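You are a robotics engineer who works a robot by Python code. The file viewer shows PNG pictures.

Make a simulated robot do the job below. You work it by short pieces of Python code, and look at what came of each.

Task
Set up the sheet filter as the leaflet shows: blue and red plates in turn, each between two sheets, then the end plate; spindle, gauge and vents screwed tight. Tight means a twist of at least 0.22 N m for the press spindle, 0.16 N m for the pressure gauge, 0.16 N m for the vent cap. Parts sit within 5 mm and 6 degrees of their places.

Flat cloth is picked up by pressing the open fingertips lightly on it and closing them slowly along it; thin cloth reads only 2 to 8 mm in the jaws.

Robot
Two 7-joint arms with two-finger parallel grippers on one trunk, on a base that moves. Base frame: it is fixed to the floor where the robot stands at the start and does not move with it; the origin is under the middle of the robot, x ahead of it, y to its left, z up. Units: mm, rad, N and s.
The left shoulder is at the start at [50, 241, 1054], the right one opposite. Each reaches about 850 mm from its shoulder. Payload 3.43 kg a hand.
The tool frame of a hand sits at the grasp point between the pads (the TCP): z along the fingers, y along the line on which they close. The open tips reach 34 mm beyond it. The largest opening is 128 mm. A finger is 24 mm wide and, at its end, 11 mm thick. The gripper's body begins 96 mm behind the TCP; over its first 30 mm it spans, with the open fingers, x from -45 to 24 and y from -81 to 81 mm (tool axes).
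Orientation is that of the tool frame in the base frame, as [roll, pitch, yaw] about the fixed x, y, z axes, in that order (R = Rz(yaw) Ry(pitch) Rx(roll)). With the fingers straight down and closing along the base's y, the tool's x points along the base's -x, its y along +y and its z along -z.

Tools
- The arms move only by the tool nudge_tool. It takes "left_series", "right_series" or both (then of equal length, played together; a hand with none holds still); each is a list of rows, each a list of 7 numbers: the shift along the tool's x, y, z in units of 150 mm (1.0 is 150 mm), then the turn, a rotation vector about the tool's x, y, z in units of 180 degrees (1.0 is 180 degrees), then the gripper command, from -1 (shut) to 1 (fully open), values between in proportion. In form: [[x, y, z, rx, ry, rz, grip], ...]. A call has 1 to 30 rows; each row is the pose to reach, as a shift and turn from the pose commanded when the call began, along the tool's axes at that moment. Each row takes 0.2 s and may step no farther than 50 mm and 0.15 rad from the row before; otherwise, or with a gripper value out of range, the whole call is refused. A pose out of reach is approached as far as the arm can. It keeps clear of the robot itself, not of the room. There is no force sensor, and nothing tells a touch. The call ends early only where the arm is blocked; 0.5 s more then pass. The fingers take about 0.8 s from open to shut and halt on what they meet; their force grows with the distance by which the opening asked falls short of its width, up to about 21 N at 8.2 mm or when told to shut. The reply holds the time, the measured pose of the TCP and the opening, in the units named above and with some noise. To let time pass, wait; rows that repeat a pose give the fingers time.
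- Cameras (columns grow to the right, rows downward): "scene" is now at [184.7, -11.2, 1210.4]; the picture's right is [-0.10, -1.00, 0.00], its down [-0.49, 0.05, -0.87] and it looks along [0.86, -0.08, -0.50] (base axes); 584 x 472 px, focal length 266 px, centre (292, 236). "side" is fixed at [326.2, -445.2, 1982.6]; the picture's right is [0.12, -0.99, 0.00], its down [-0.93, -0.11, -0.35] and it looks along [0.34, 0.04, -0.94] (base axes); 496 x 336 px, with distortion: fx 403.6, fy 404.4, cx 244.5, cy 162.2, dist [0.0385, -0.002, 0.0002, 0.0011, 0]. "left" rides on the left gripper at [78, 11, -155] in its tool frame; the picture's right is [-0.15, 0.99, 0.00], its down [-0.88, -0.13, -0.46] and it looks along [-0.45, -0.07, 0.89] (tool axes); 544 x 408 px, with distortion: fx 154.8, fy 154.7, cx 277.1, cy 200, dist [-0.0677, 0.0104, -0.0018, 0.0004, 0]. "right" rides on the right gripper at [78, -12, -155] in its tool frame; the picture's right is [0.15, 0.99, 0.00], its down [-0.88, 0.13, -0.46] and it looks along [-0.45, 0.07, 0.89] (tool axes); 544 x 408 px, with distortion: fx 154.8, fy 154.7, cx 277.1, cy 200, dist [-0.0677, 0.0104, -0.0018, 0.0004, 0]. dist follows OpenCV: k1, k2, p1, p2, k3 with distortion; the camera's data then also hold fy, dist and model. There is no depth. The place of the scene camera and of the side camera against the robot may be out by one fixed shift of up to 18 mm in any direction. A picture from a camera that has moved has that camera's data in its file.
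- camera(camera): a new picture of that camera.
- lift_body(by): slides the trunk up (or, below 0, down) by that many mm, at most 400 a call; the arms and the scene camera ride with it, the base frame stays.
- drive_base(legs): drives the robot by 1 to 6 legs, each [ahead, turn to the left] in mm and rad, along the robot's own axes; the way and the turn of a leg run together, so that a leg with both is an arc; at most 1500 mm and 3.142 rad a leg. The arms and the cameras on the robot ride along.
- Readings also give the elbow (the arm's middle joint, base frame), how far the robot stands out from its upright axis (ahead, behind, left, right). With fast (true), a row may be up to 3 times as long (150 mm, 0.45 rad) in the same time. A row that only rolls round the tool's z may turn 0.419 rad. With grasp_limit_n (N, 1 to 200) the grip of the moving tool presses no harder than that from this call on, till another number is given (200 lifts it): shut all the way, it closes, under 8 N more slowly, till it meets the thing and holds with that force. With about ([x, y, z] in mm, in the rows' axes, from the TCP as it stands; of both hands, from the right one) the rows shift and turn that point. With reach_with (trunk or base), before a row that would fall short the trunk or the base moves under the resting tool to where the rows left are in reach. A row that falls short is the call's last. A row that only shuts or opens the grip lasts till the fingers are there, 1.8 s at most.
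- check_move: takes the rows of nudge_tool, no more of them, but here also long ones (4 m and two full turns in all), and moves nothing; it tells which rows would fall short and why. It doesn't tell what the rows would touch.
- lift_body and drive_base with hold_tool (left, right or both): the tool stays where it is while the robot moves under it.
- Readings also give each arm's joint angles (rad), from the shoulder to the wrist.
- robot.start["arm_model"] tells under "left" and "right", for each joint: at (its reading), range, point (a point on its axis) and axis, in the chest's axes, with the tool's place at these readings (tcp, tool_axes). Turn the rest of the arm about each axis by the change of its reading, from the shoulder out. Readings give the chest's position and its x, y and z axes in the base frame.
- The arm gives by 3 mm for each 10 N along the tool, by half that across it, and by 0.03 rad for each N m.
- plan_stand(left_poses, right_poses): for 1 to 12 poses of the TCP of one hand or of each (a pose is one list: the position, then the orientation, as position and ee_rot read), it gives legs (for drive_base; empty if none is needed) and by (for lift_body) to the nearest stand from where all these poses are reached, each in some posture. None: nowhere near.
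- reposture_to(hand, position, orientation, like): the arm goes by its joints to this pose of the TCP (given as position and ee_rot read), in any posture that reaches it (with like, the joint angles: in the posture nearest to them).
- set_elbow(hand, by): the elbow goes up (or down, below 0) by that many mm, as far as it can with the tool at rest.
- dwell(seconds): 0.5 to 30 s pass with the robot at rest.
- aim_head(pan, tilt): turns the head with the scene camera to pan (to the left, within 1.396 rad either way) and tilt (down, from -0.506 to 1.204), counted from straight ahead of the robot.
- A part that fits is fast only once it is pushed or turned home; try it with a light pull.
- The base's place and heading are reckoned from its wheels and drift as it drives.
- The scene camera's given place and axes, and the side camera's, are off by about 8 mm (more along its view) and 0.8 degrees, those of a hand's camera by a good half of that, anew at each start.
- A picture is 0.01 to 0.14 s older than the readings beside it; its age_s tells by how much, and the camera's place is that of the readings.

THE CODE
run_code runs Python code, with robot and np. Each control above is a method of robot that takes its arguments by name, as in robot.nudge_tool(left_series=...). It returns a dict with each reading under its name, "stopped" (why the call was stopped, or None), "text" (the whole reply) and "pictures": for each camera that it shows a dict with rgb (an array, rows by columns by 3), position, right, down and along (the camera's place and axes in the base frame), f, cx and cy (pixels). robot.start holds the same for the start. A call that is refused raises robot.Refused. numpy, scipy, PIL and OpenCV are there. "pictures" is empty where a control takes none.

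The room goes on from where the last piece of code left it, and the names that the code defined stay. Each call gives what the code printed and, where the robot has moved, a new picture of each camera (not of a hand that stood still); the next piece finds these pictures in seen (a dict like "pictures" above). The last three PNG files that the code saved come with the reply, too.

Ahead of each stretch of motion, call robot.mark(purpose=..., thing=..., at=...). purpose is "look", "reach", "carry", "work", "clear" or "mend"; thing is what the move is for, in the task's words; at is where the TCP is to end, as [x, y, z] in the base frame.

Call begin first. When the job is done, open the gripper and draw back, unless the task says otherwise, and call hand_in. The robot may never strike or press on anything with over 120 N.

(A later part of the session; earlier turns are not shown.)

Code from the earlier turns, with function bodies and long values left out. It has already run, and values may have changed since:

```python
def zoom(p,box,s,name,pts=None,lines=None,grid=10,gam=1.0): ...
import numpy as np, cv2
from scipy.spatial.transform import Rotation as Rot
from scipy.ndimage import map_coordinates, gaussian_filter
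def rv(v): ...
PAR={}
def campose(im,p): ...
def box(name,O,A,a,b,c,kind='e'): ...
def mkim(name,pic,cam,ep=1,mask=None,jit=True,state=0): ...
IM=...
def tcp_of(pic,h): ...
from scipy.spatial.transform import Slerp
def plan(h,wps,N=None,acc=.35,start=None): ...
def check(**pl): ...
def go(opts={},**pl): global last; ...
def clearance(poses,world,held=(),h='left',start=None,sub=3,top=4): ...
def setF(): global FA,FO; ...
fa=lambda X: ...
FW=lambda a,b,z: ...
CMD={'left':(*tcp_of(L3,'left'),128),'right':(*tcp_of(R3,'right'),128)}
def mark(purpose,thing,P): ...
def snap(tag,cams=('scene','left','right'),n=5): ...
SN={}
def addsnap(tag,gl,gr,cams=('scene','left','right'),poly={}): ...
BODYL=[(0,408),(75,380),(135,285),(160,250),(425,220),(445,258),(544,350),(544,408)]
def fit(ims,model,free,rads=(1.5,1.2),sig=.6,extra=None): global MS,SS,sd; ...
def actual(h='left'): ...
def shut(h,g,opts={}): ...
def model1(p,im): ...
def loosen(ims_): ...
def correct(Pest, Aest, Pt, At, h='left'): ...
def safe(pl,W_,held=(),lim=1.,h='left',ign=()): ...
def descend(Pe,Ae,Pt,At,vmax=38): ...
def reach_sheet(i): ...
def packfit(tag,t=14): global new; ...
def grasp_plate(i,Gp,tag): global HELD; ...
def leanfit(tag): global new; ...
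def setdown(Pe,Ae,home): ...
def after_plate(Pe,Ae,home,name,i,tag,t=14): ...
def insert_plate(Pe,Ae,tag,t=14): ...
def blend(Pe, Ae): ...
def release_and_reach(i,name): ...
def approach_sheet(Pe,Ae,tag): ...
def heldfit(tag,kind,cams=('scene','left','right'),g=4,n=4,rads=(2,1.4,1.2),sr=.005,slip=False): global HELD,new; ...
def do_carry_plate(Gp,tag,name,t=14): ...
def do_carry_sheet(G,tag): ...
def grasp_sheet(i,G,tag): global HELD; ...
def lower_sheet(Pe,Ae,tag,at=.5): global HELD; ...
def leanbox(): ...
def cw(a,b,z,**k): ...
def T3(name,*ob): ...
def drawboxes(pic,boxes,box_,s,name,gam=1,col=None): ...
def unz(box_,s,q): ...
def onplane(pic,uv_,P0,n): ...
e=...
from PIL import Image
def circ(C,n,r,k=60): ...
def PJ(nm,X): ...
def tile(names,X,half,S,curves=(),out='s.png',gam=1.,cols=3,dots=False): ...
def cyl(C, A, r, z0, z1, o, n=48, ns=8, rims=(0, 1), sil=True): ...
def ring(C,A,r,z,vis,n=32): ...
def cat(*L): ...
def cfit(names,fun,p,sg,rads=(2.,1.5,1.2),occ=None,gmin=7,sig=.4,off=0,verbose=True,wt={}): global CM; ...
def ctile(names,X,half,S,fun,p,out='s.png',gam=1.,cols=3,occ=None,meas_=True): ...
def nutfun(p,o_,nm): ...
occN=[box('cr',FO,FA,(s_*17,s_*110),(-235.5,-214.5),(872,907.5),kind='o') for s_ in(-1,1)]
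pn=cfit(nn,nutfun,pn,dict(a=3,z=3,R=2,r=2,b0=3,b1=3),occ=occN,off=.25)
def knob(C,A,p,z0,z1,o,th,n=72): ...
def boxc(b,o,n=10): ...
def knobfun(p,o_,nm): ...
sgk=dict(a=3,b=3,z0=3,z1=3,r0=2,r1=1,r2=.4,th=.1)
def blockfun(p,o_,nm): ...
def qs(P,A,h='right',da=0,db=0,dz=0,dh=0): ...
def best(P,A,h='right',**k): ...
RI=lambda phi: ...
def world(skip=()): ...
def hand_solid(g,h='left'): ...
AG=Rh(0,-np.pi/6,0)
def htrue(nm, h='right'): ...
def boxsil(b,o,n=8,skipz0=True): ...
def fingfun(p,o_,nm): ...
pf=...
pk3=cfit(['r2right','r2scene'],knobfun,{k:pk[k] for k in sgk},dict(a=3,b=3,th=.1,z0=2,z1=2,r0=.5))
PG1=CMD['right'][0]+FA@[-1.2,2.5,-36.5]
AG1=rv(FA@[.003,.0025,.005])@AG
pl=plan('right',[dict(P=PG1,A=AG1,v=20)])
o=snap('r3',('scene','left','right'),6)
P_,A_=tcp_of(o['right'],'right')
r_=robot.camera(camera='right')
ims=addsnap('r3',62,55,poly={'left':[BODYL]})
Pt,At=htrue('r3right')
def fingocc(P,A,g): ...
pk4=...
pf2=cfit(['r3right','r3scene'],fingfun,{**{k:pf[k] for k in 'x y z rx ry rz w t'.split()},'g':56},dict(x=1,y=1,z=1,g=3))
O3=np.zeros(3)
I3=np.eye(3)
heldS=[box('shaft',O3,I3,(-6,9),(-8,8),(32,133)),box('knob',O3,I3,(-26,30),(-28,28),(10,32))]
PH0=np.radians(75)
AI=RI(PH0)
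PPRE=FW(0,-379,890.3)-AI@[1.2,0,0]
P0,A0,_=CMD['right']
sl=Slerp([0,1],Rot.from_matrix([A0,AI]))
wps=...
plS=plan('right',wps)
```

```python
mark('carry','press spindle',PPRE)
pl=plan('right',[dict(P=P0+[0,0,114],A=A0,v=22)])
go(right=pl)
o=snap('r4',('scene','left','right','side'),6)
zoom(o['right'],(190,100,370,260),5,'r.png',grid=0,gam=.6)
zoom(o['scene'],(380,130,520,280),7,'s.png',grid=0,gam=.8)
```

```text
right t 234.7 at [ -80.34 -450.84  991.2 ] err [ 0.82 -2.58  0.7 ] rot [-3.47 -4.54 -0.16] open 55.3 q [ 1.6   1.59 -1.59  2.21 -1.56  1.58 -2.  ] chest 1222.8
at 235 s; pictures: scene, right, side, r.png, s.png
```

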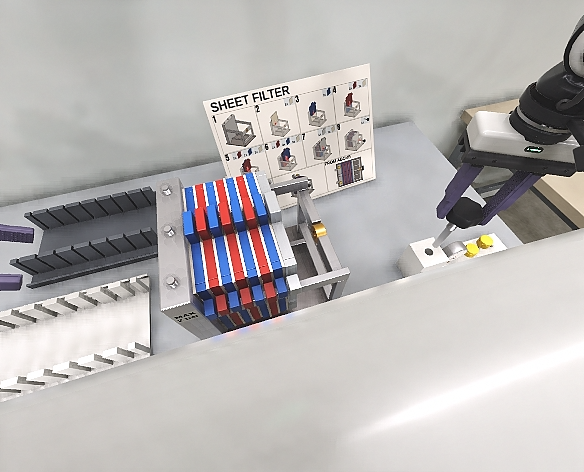

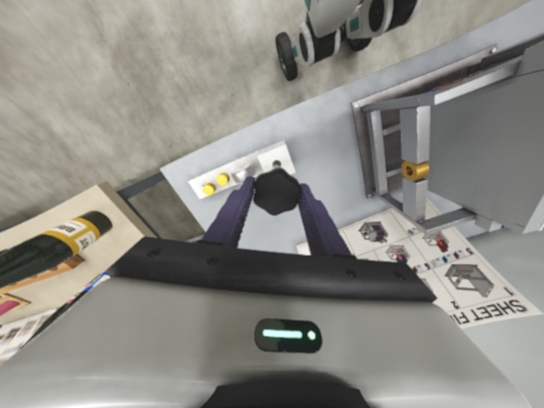

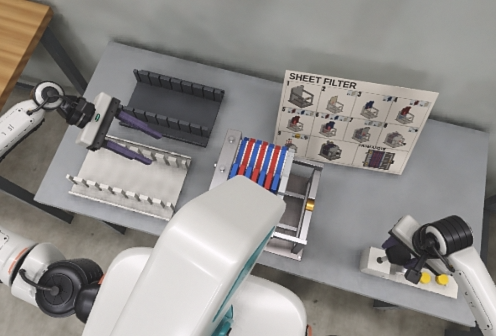

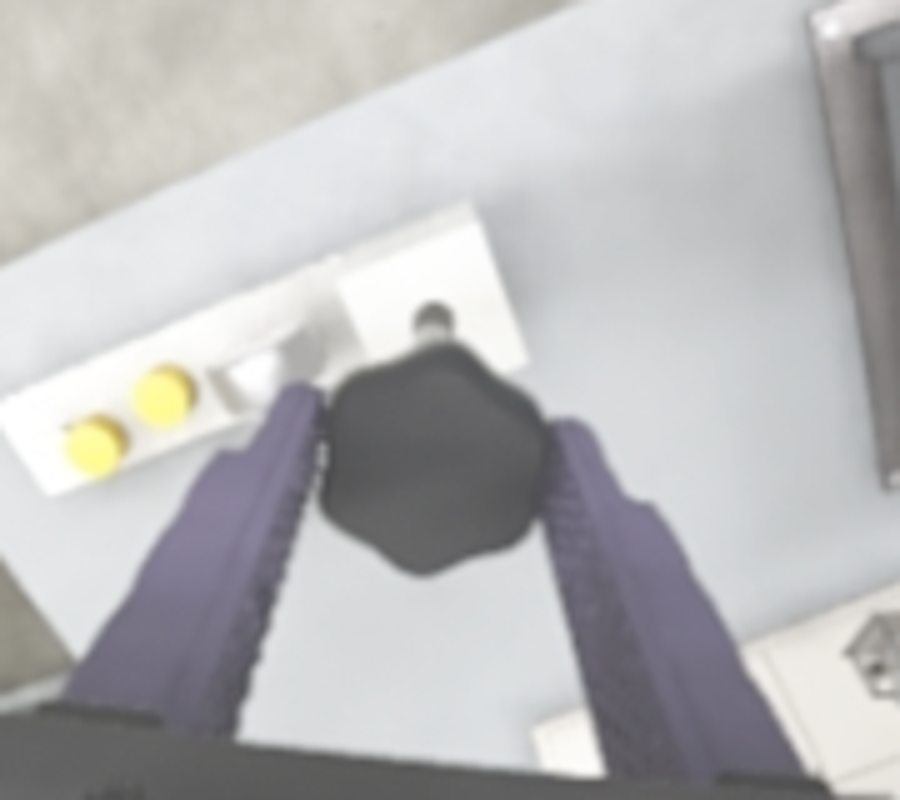

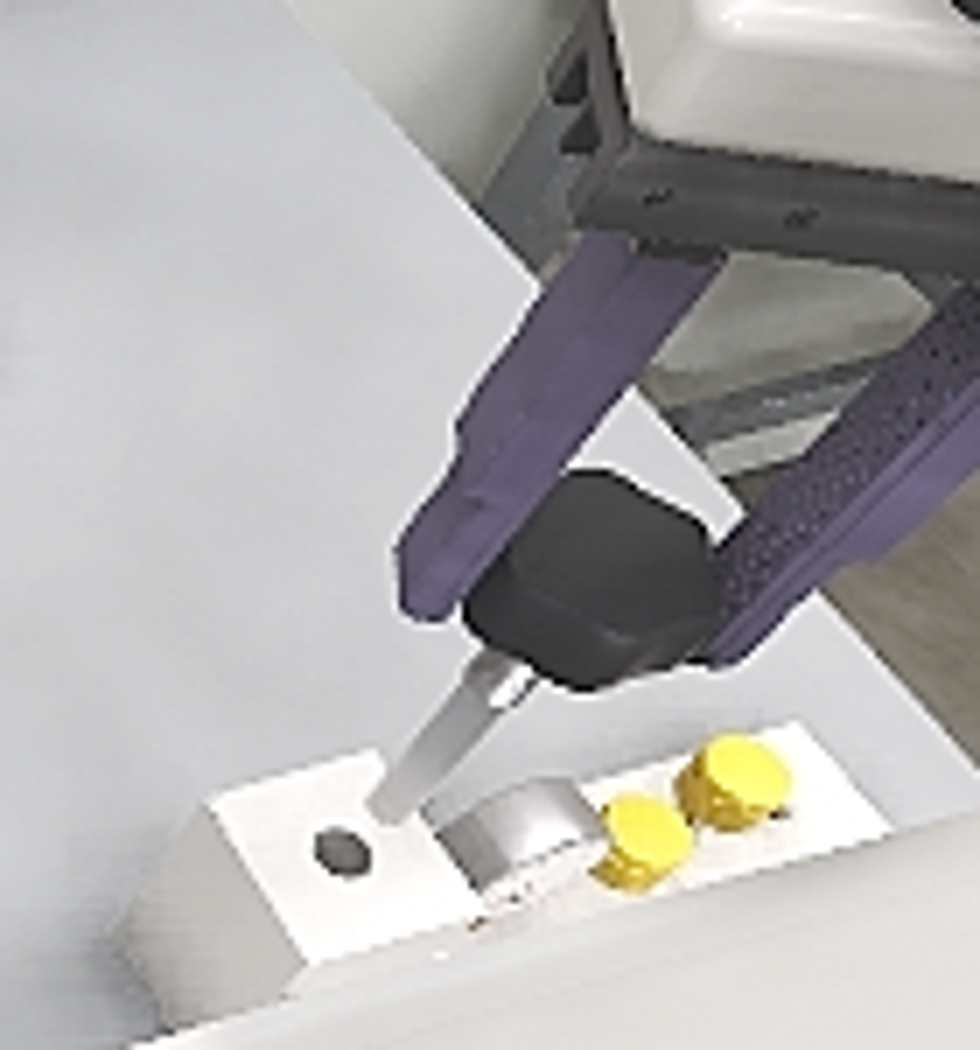

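```python
ims=addsnap('r4',62,55,poly={'left':[BODYL]})
fit(ims,model1,loosen(ims),rads=(2.5,1.5,1.2))
HP={}
HP['r4']=htrue('r4right');HP['r3']=htrue('r3right');print(fa(HP['r4'][0]))
def spose(p,nm):
    P,A=HP[nm[:2]];return P+A@[p['x'],p['y'],p['z']],A@rv([p['rx'],p['ry'],0])
def spinfun(p,o_,nm):
    C,A=spose(p,nm)   # C: middle of the knob's inner face; z towards the tip
    k=knob(C,A,p,-p['T'],0,o_,p['th'])
    s1=cyl(C,A,p['rs'],p['lt']+3,p['L'],o_,n=20,ns=16,rims=(1,));s2=cyl(C,A,p['rt'],0,p['lt'],o_,n=20,ns=8,rims=())
    return cat(k,s1,s2)
def spinocc(p,nm):
    C,A=spose(p,nm);P,A_=HP[nm[:2]]
    return fingocc(P,A_,55)+[box('k',C,A@rv([0,0,p['th']+t]),(-21,21),(-13,13),(-p['T']+1.5,-1.5),kind='o') for t in np.arange(3)*np.pi/3]+(occN if nm[:2] not in('r3','r4') else [])
ps_=dict(x=1.6,y=-.5,z=31,rx=0,ry=0,th=0,T=21,r0=25.3,r1=1.4,rs=6,rt=7,lt=36,L=97)
CM={}
ctile(['r4right','r4scene'],HP['r4'][0]+HP['r4'][1][:,2]*60,75,700,spinfun,ps_,cols=2,gam=.7,occ=spinocc)
ps_=cfit(['r4right','r4scene'],spinfun,ps_,dict(x=2,y=2,z=2,rx=.03,ry=.03,th=.1,T=1,r0=.5,rs=1,rt=1,L=5),occ=spinocc)
ctile(['r4right','r4scene'],HP['r4'][0]+HP['r4'][1][:,2]*60,75,700,spinfun,ps_,cols=2,gam=.7,occ=spinocc,out='r.png')
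```

```text
n 938 med px 0.249
n 906 med px 0.216
n 877 med px 0.208
[ -80.75 -451.41  990.58]
n 168 med 0.18 x=1.698±0.32 y=-0.345±0.20 z=30.136±0.61 rx=-0.003±0.01 ry=-0.006±0.01 th=0.003±0.02 T=20.539±0.65 r0=25.215±0.20 rs=6.173±0.25 rt=7.551±0.52 L=98.218±1.78
at 235 s; pictures: s.png, r.png
```

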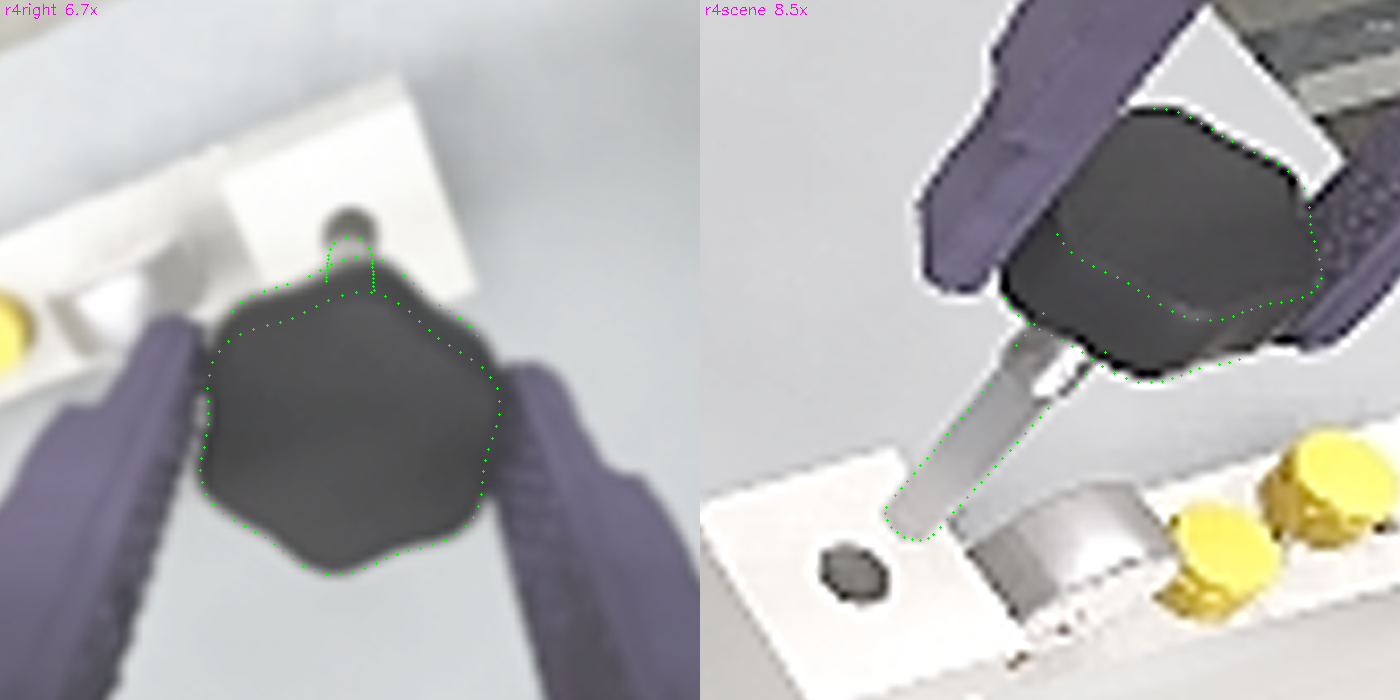

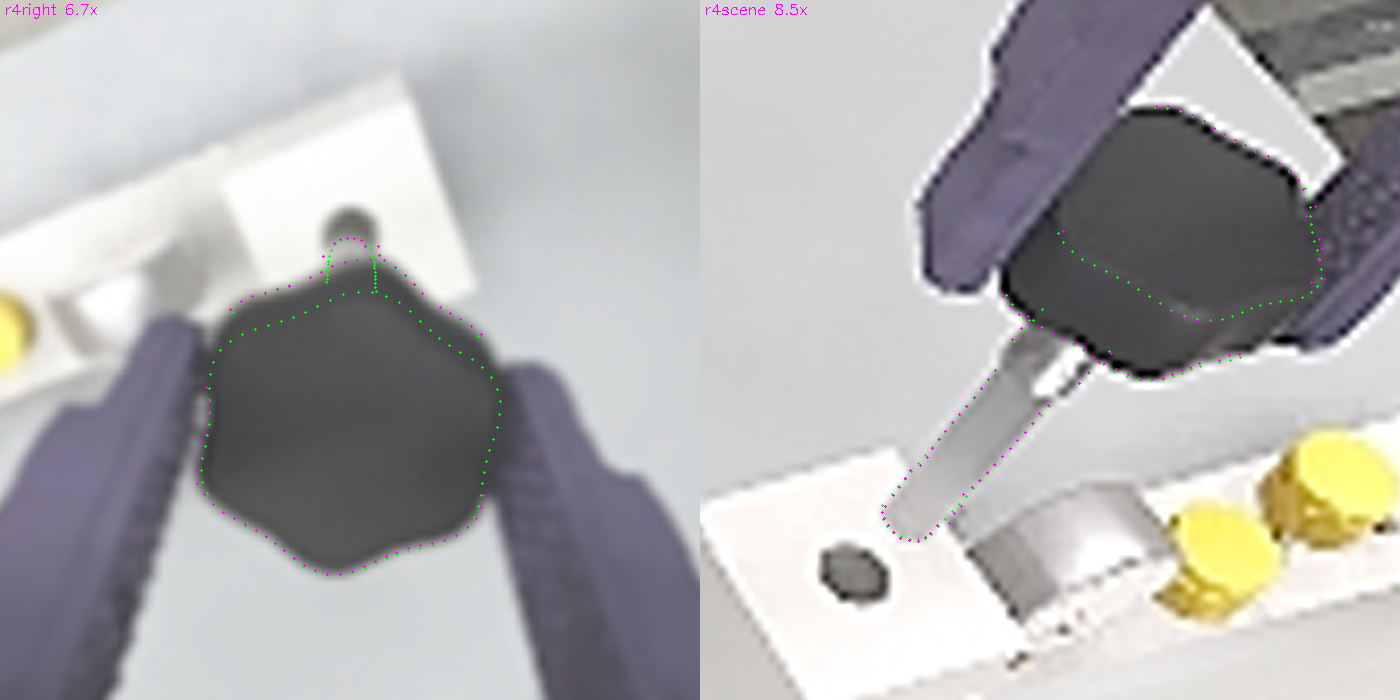

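```python
heldS=[box('shaft',O3,I3,(-5,8),(-7,7),(30,130)),box('knob',O3,I3,(-26,30),(-28,28),(9,31))]
PPRE=FW(0,-372,890.3)-AI@[1.4,-.3,0]
P0,A0,_=CMD['right']
wps=[dict(P=FW(-28,-412,955),A=sl(.55).as_matrix(),r=50),dict(P=PPRE+FA@[0,-16,3],A=AI,r=14),dict(P=PPRE,A=AI)]
plS=plan('right',wps)
safe(plS,world(),heldS,lim=4,h='right')
print(check(right=plS))
mark('carry','press spindle',PPRE)
go(right=plS)
o=snap('r5',('scene','left','right','side'),6)
zoom(o['right'],(210,100,350,220),7,'r.png',grid=0,gam=.8)
zoom(o['scene'],(290,170,450,280),7,'s.png',grid=0,gam=.8)
```

```text
16 rows [(('shaft', 'nut'), 2.0, 15), (('shaft', 'cross'), 11.6, 15), (('body', 'block'), 15.8, 15), (('shaft', 'block'), 19.8, 3)]
Traceback (most recent call last):
  File "code107", line 6, in <module>
    safe(plS,world(),heldS,lim=4,h='right')
    ~~~~^^^^^^^^^^^^^^^^^^^^^^^^^^^^^^^^^^^
  File "code38", line 5, in safe
    if c and c[0][1]<lim: raise RuntimeError('too close')
                          ^^^^^^^^^^^^^^^^^^^^^^^^^^^^^^^
RuntimeError: too close
at 235 s; pictures: none, as the robot has not moved
```

```python
_w3=world
def world(skip=()): return [b for b in _w3(skip) if not(b['name']=='nut' and b['h'][1]>11)]
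safe(plS,world(),heldS,lim=4,h='right')
print(check(right=plS))
mark('carry','press spindle',PPRE)
go(right=plS)
o=snap('r5',('scene','left','right','side'),6)
zoom(o['right'],(210,100,350,220),7,'r.png',grid=0,gam=.8)
zoom(o['scene'],(290,170,450,280),7,'s.png',grid=0,gam=.8)
```

```text
16 rows [(('shaft', 'nut'), 6.5, 15), (('shaft', 'cross'), 11.6, 15), (('body', 'block'), 15.8, 15), (('shaft', 'block'), 19.8, 3)]
every row is in reach
right t 238.3 at [   0.83 -373.67  889.  ] err [ 0.17 -1.67 -0.03] rot [-8.36 -0.86 -0.66] open 55.3 q [ 0.87  0.97 -1.69  0.83  0.06  1.72 -2.62] chest 1223.1
at 238 s; pictures: scene, right, side, r.png, s.png
```

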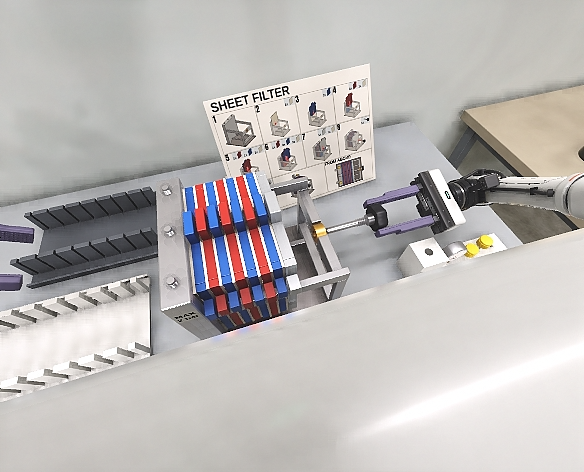

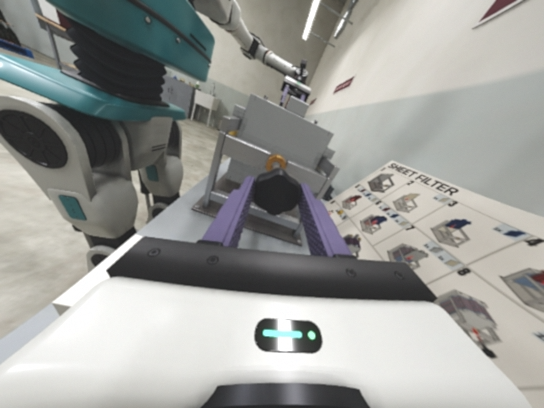

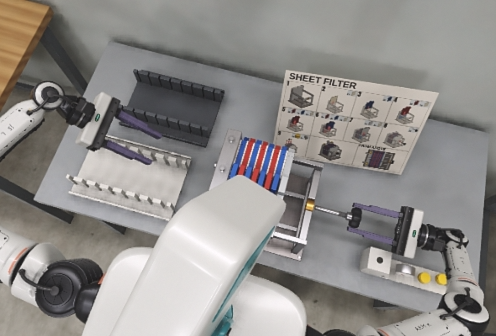

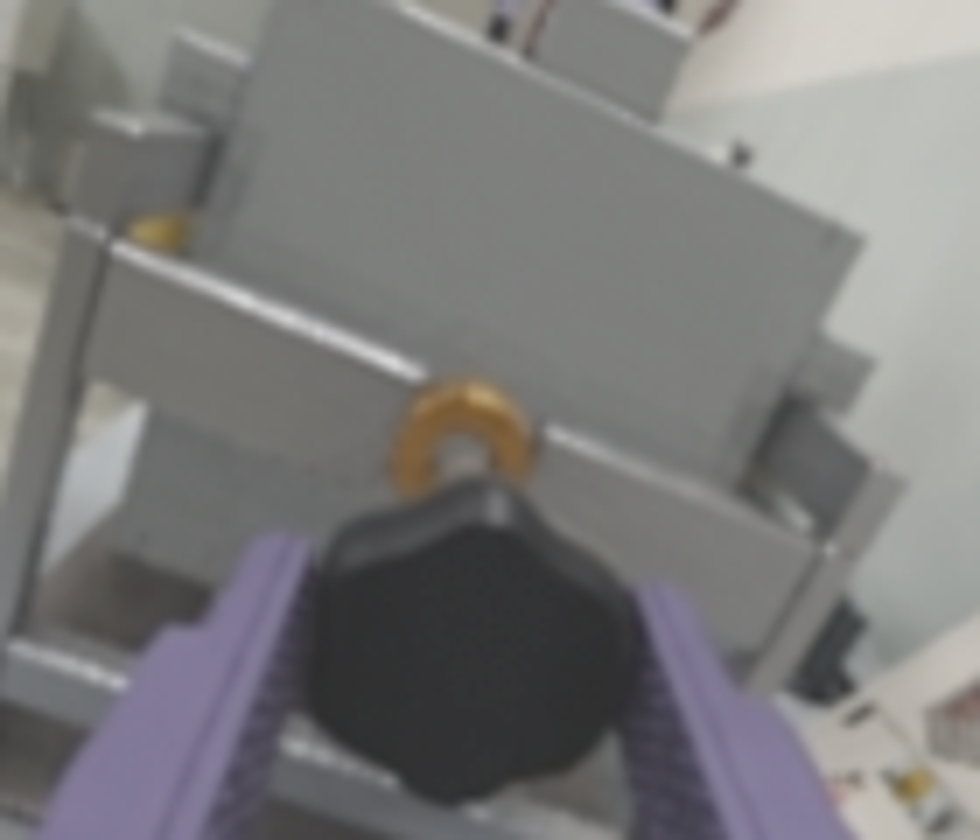

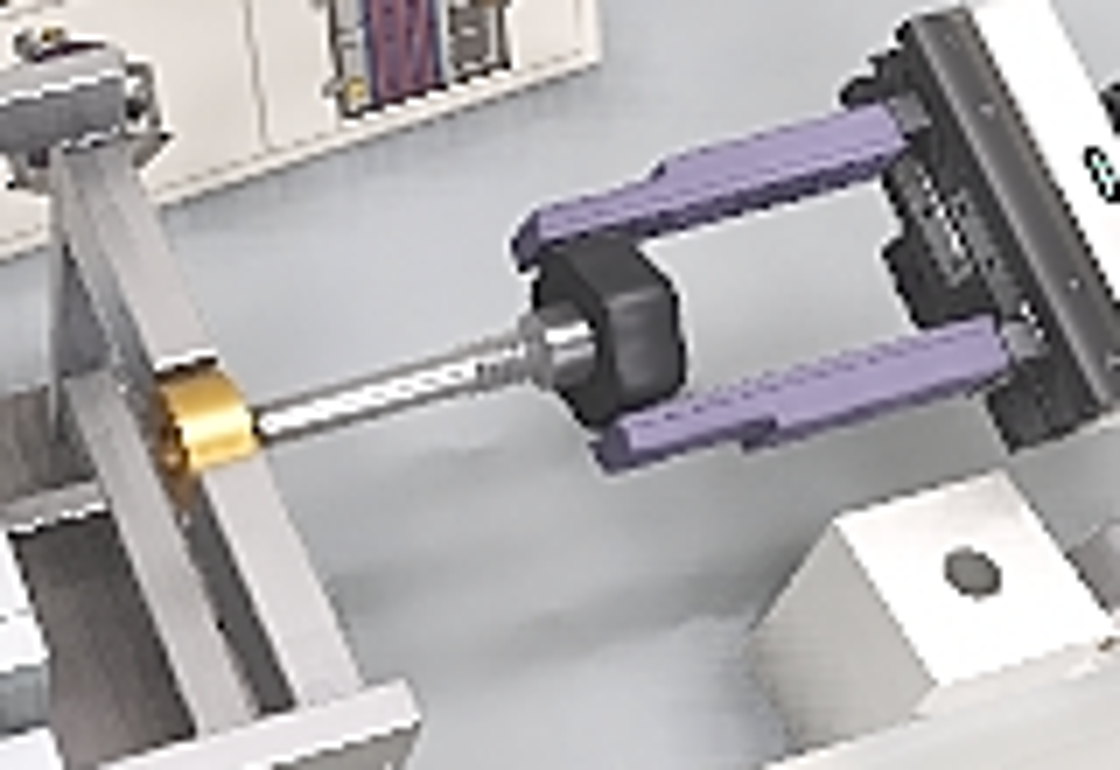

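```python
def addside(tag):
    im=mkim(tag+'side',SN[tag]['pics']['side'],'side',1,state=tag);im['st']=SN[tag]['state'];im['tag']=tag;IM[tag+'side']=im;return im
def prep(tag,gr,extra_occ=None):
    ims=addsnap(tag,62,gr,poly={'left':[BODYL]})
    if extra_occ is not None:
        for im in ims:
            if im['cam'] in extra_occ:
                for q in extra_occ[im['cam']]: cv2.fillPoly(im['mask'],[np.array(q,np.int32)],1)
    fit(ims,model1,loosen(ims),rads=(2.5,1.5,1.2));HP[tag]=htrue(tag+'right')
    if 'side' in SN[tag]['pics']: addside(tag)
    P,A=HP[tag];print('hand',fa(P),'vs cmd',(P-SN[tag]['cmd']['right'][0])@FA,Rot.from_matrix(A@SN[tag]['cmd']['right'][1].T).as_rotvec()@FA*1e3)
KM=[(250,160),(303,160),(303,220),(250,220)]
prep('r5',55,{'right':[KM]})
def spinfun(p,o_,nm):
    C,A=spose(p,nm)
    k=knob(C,A,p,-p['T'],0,o_,p['th'])
    s1=cyl(C,A,p['rs'],p['lt']+3,p['L'],o_,n=20,ns=24,rims=(1,));s2=cyl(C,A,p['rc'],0,p['lc'],o_,n=24,ns=4,rims=(1,))
    return cat(k,s1,s2)
def spinocc(p,nm):
    C,A=spose(p,nm);P,A_=HP[nm[:2]]
    B=fingocc(P,A_,55)+[box('k',C,A@rv([0,0,p['th']+t]),(-21,21),(-13,13),(-p['T']+1.5,-1.5),kind='o') for t in np.arange(3)*np.pi/3]
    if nm[:2] not in('r3','r4'): B+=occN+[box('n',FO,FA,(-18,18),(-236,-215),(872,909),kind='o')]
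    return B
ps5=dict({k:ps_[k] for k in 'x y z rx ry th T r0 r1 rs L'.split()},rc=11,lc=14,lt=32)
ps5=cfit(['r5right','r5scene','r5side'],spinfun,ps5,dict(x=1,y=1,z=1,rx=.03,ry=.03,th=.1,T=1,r0=.5,rs=1,rc=2,lc=3,L=2),occ=spinocc,off=.15)
ctile(['r5right','r5scene','r5side'],HP['r5'][0]+HP['r5'][1][:,2]*75,80,700,spinfun,ps5,cols=2,gam=.7,occ=spinocc)
C,A=spose(ps5,'r5');print('knob',fa(C),'tip',fa(C+A[:,2]*ps5['L']),'dir',A[:,2]@FA*1e3)
for nm in ['r5right','r5scene','r5side']:
    cfit([nm],nutfun,{k:pn[k] for k in 'a z R r b0 b1'.split()},dict(a=.001),off=2,occ=occN+[box('k',C,A,(-28,28),(-28,28),(-22,0),kind='o'),box('k',C,A,(-8,8),(-8,8),(0,98),kind='o')])
```

```text
n 508 med px 0.216
n 490 med px 0.203
n 471 med px 0.191
hand [   2.2  -374.28  889.45] vs cmd [ 1.55 -2.28  0.43] [-6.42 -0.    0.26]
n 431 med 0.19 x=0.651±0.27 y=-0.361±0.25 z=31.966±0.32 rx=-0.008±0.00 ry=0.024±0.01 th=-0.003±0.03 T=20.615±0.40 r0=24.979±0.18 rs=4.099±0.21 rc=11.515±0.40 lc=12.794±0.48 L=99.149±0.50 {'r5right': (np.float64(0.0), np.float64(-0.0)), 'r5scene': (np.float64(-0.1), np.float64(0.1)), 'r5side': (np.float64(0.1), np.float64(0.0))}
knob [   1.68 -342.32  889.78] tip [   1.79 -243.18  891.62] dir [  1.11 999.83  18.48]
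n 42 med 0.16 a=-0.062±0.00 {'r5right': (np.float64(-0.3), np.float64(1.0))}
n 51 med 0.28 a=-0.062±0.00 {'r5scene': (np.float64(-0.1), np.float64(-0.2))}
n 46 med 0.25 a=-0.062±0.00 {'r5side': (np.float64(0.0), np.float64(0.1))}
at 238 s; pictures: s.png
```

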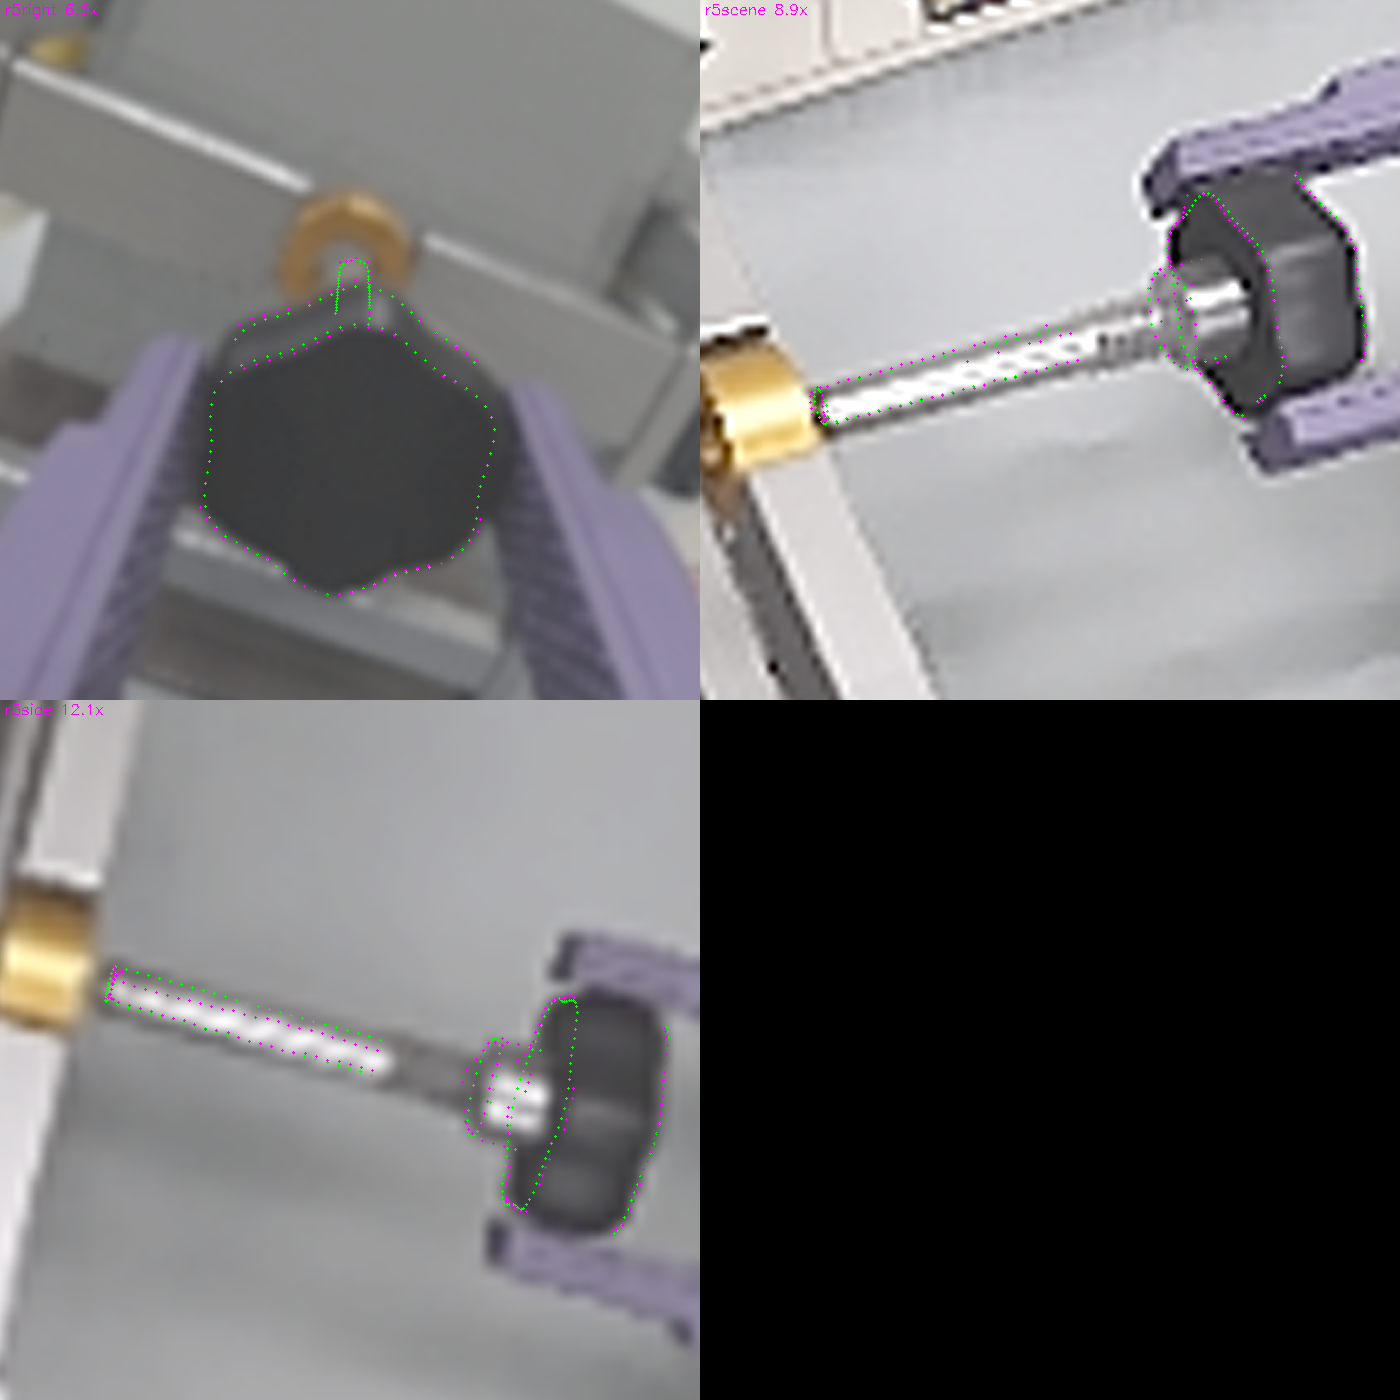

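```python
import matplotlib
matplotlib.use('Agg')
import matplotlib.pyplot as plt
def xprof(nm,C,D,s0,s1,w=14):
    im=IM[nm];o_=campose(im,PAR)[1];g=im['rgb'].astype(float).mean(2);out=[];t=np.arange(-w,w+.01,.2)
    for s_ in np.linspace(s0,s1,16):
        X=C+D*s_;n=np.cross(X-o_,D);n/=np.linalg.norm(n)
        if n@FA[:,0]<0: n=-n
        q=PJ(nm,X+np.outer(t,n));out.append(map_coordinates(g,[q[:,1],q[:,0]],order=3))
    return t,np.mean(out,0),n@FA
fig,ax=plt.subplots(2,2,figsize=(13,9))
for k,nm in enumerate(['r5scene','r5side']):
    for s0,s1 in[(-248,-262),(-268,-284),(-290,-305),(-312,-326),(-332,-338),(-218,-232)]:
        t,p_,n=xprof(nm,FW(0,0,890.3),FA[:,1],s0,s1,24);ax[k,0].plot(t,p_,label=str(s0))
    ax[k,0].legend();ax[k,0].grid();ax[k,0].set_title(nm+str(n.round(2)));ax[k,0].set_xticks(range(-24,25,4))
ax[0,1].imshow(IM['r5right']['rgb'],interpolation='bicubic');ax[0,1].set_xlim(255,300);ax[0,1].set_ylim(185,148)
C4,A4=spose(ps_,'r5')
for s_,r_,c_ in[(98.2,6,'g'),((-235.3-fa(C4)[1]),18.5,'r'),((-235.3-fa(C4)[1]),8,'r')]:
    q=PJ('r5right',circ(C4+A4[:,2]*s_,A4[:,2],r_));ax[0,1].plot(q[:,0],q[:,1],c_,lw=.8)
d=IM['r5right']['rgb'].astype(float);e=IM['r4right']['rgb'].astype(float)
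ax[1,1].imshow(np.clip(np.stack([d.mean(2),e.mean(2),e.mean(2)],2)*2/255,0,1),interpolation='bicubic');ax[1,1].set_xlim(235,320);ax[1,1].set_ylim(225,150)
plt.tight_layout();plt.savefig('s.png',dpi=100);plt.close()
print(fa(C4),fa(C4+A4[:,2]*98.2))
```

```text
Traceback (most recent call last):
  File "code110", line 1, in <module>
    import matplotlib
ModuleNotFoundError: No module named 'matplotlib'
at 238 s; pictures: none, as the robot has not moved
```

```python
def xprof(nm,C,D,s0,s1,w=14):
    im=IM[nm];o_=campose(im,PAR)[1];g=im['rgb'].astype(float).mean(2);out=[];t=np.arange(-w,w+.01,.2)
    for s_ in np.linspace(s0,s1,16):
        X=C+D*s_;n=np.cross(X-o_,D);n/=np.linalg.norm(n)
        if n@FA[:,0]<0: n=-n
        q=PJ(nm,X+np.outer(t,n));out.append(map_coordinates(g,[q[:,1],q[:,0]],order=3))
    return t,np.mean(out,0),n@FA
def plot(curves,w,size=(1200,420),title=''):
    a=np.full((size[1],size[0],3),255,np.uint8);cols=[(255,0,0),(0,160,0),(0,0,255),(200,0,200),(0,170,170),(0,0,0)]
    fx=lambda x:((x+w)/(2*w)*(size[0]-1))
    for x in range(-int(w),int(w)+1,2):
        cv2.line(a,(int(fx(x)),0),(int(fx(x)),size[1]),(215,215,215),1);cv2.putText(a,str(x),(int(fx(x))-8,size[1]-4),0,.4,(0,0,0),1)
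    for k,(t,p_,lab) in enumerate(curves):
        cv2.polylines(a,[(np.c_[fx(t),size[1]-15-p_/270*(size[1]-20)]*16).astype(np.int32)],False,cols[k%6],1,cv2.LINE_AA,4);cv2.putText(a,lab,(4,40+16*k),0,.45,cols[k%6],1)
    cv2.putText(a,title,(4,16),0,.5,(0,0,0),1);return a
T_=[]
for nm in ['r5scene','r5side']:
    cs=[]
    for s0,s1 in[(-250,-262),(-268,-284),(-290,-305),(-312,-326),(-333,-338),(-220,-230)]:
        t,p_,n=xprof(nm,FW(0,0,890.3),FA[:,1],s0,s1,24);cs.append((t,p_,str(s0)))
    T_.append(plot(cs,24,title=nm+str(n.round(2))))
Image.fromarray(np.vstack(T_)).save('s.png')
C4,A4=spose(ps_,'r5');sN=-235.3-fa(C4)[1]
tile(['r5right'],FW(0,-235,890),40,800,[circ(C4+A4[:,2]*s_,A4[:,2],r_) for s_,r_ in[(98.2,6),(sN,18.5),(sN,8)]],out='r.png',cols=1,gam=.8,dots=True)
d=IM['r5right']['rgb'].astype(float);e=IM['r4right']['rgb'].astype(float)
Image.fromarray(cv2.resize(np.clip(np.stack([d.mean(2)*1.8,e.mean(2)*1.2,e.mean(2)*1.2],2),0,255).astype(np.uint8)[150:225,235:320],None,fx=10,fy=10,interpolation=cv2.INTER_CUBIC)).save('d.png')
print(fa(C4),fa(C4+A4[:,2]*98.2))
```

```text
[   1.42 -344.14  890.81] [   1.82 -245.95  889.72]
at 238 s; pictures: s.png, r.png, d.png
```

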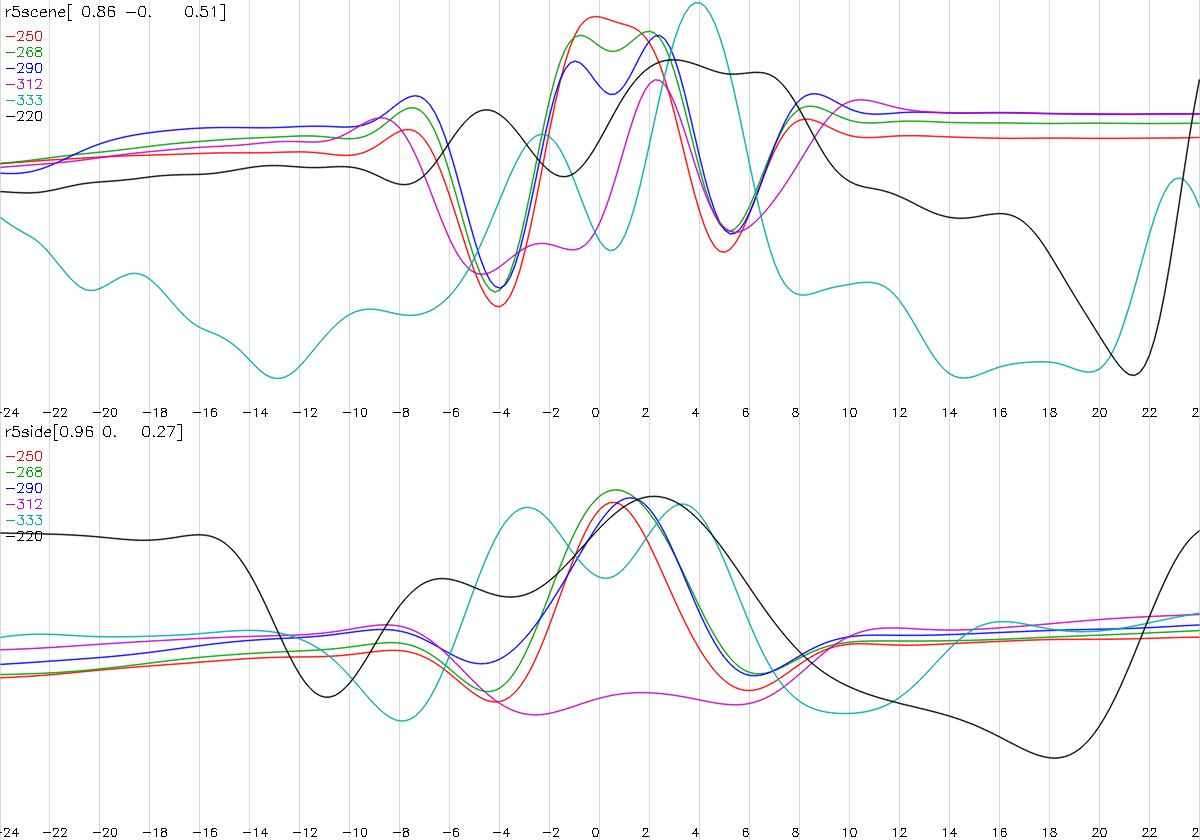

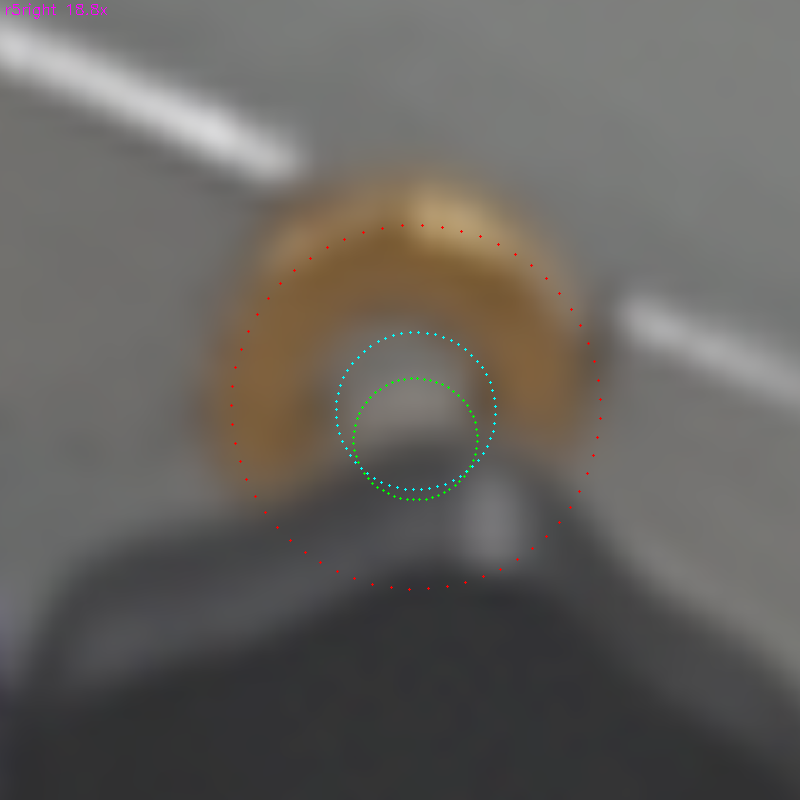

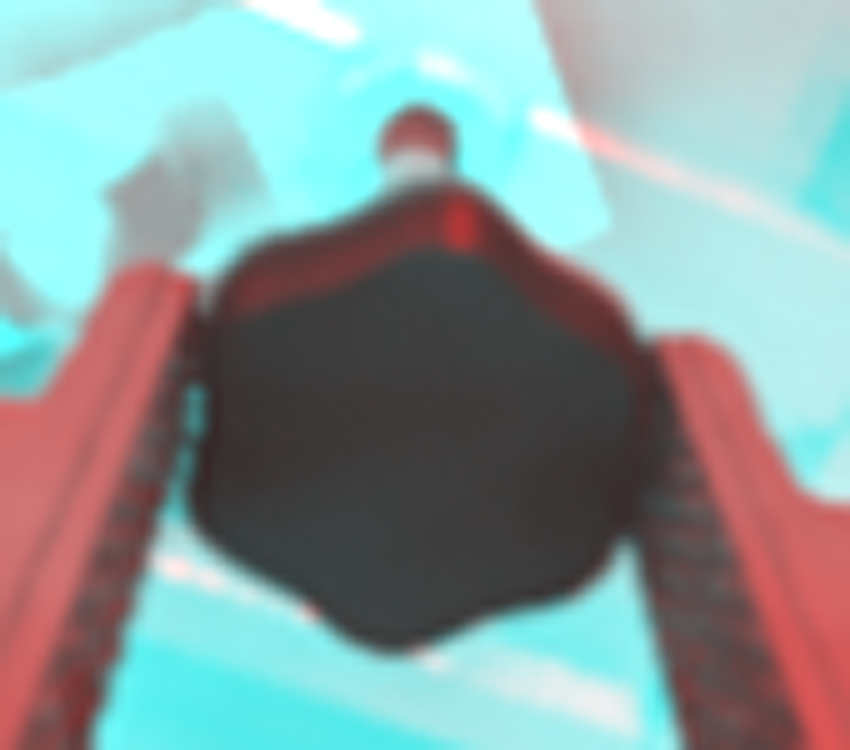

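```python
def zaxis(A,d):
    z=A[:,2];d=d/np.linalg.norm(d);v=np.cross(z,d);return rv(v/max(np.linalg.norm(v),1e-12)*np.arcsin(np.linalg.norm(v)))@A
Ph,Ah=HP['r5'];tipE=FW(1.5,-244.5,889.0);AE=zaxis(Ah,FA@[0.001,1,-.008])
def spin_to(btip,da=0,dz=0): return correct(tipE,AE,FW(da,btip,890.3+dz),zaxis(AE,FA[:,1]),'right')
Pa,Aa=spin_to(-240.5);Pb,Ab=spin_to(-228)
print(fa(Pa),fa(Pb),fa(CMD['right'][0]))
pl=[(Pa,Aa,0)]+plan('right',[dict(P=Pb,A=Ab,v=7)],start=(Pa,Aa,0))
mark('carry','press spindle',Pb+FA[:,1]*75)
go(right=pl)
o=snap('r6',('scene','left','right','side'),6)
prep('r6',55,{'right':[KM]})
def shaftplot(tag,rngs,name='d.png'):
    T_=[]
    for nm in [tag+'scene',tag+'side']:
        cs=[]
        for s0,s1 in rngs:
            t,p_,n=xprof(nm,FW(0,0,890.3),FA[:,1],s0,s1,24);cs.append((t,p_,str(s0)))
        T_.append(plot(cs,24,title=nm+str(n.round(2)),size=(1000,300)))
    Image.fromarray(np.vstack(T_)).save(name)
shaftplot('r6',[(-250,-262),(-268,-284),(-296,-308)])
zoom(o['right'],(210,100,350,220),6,'r.png',grid=0,gam=.8)
zoom(o['scene'],(290,170,450,280),6,'s.png',grid=0,gam=.8)
print(fa(spose(ps_,'r6')[0]),spose(ps_,'r6')[1][:,2]@FA*1e3)
```

```text
[  -0.72 -368.    889.31] [  -0.72 -355.5   889.31] [   0.65 -372.    889.03]
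right t 239.4 at [  -0.66 -357.19  888.5 ] err [ 0.06 -1.69 -0.81] rot [-3.39  0.04  0.05] open 55.3 q [ 0.86  0.98 -1.68  0.89  0.07  1.67 -2.62] chest 1223.1
n 511 med px 0.206
n 500 med px 0.194
n 476 med px 0.187
hand [   0.53 -359.28  888.67] vs cmd [ 1.25 -3.79 -0.64] [-1.35  4.32 -0.88]
[  -0.24 -329.16  890.42] [  4.18 999.99   1.96]
at 239 s; pictures: scene, right, side, d.png, r.png, s.png
```

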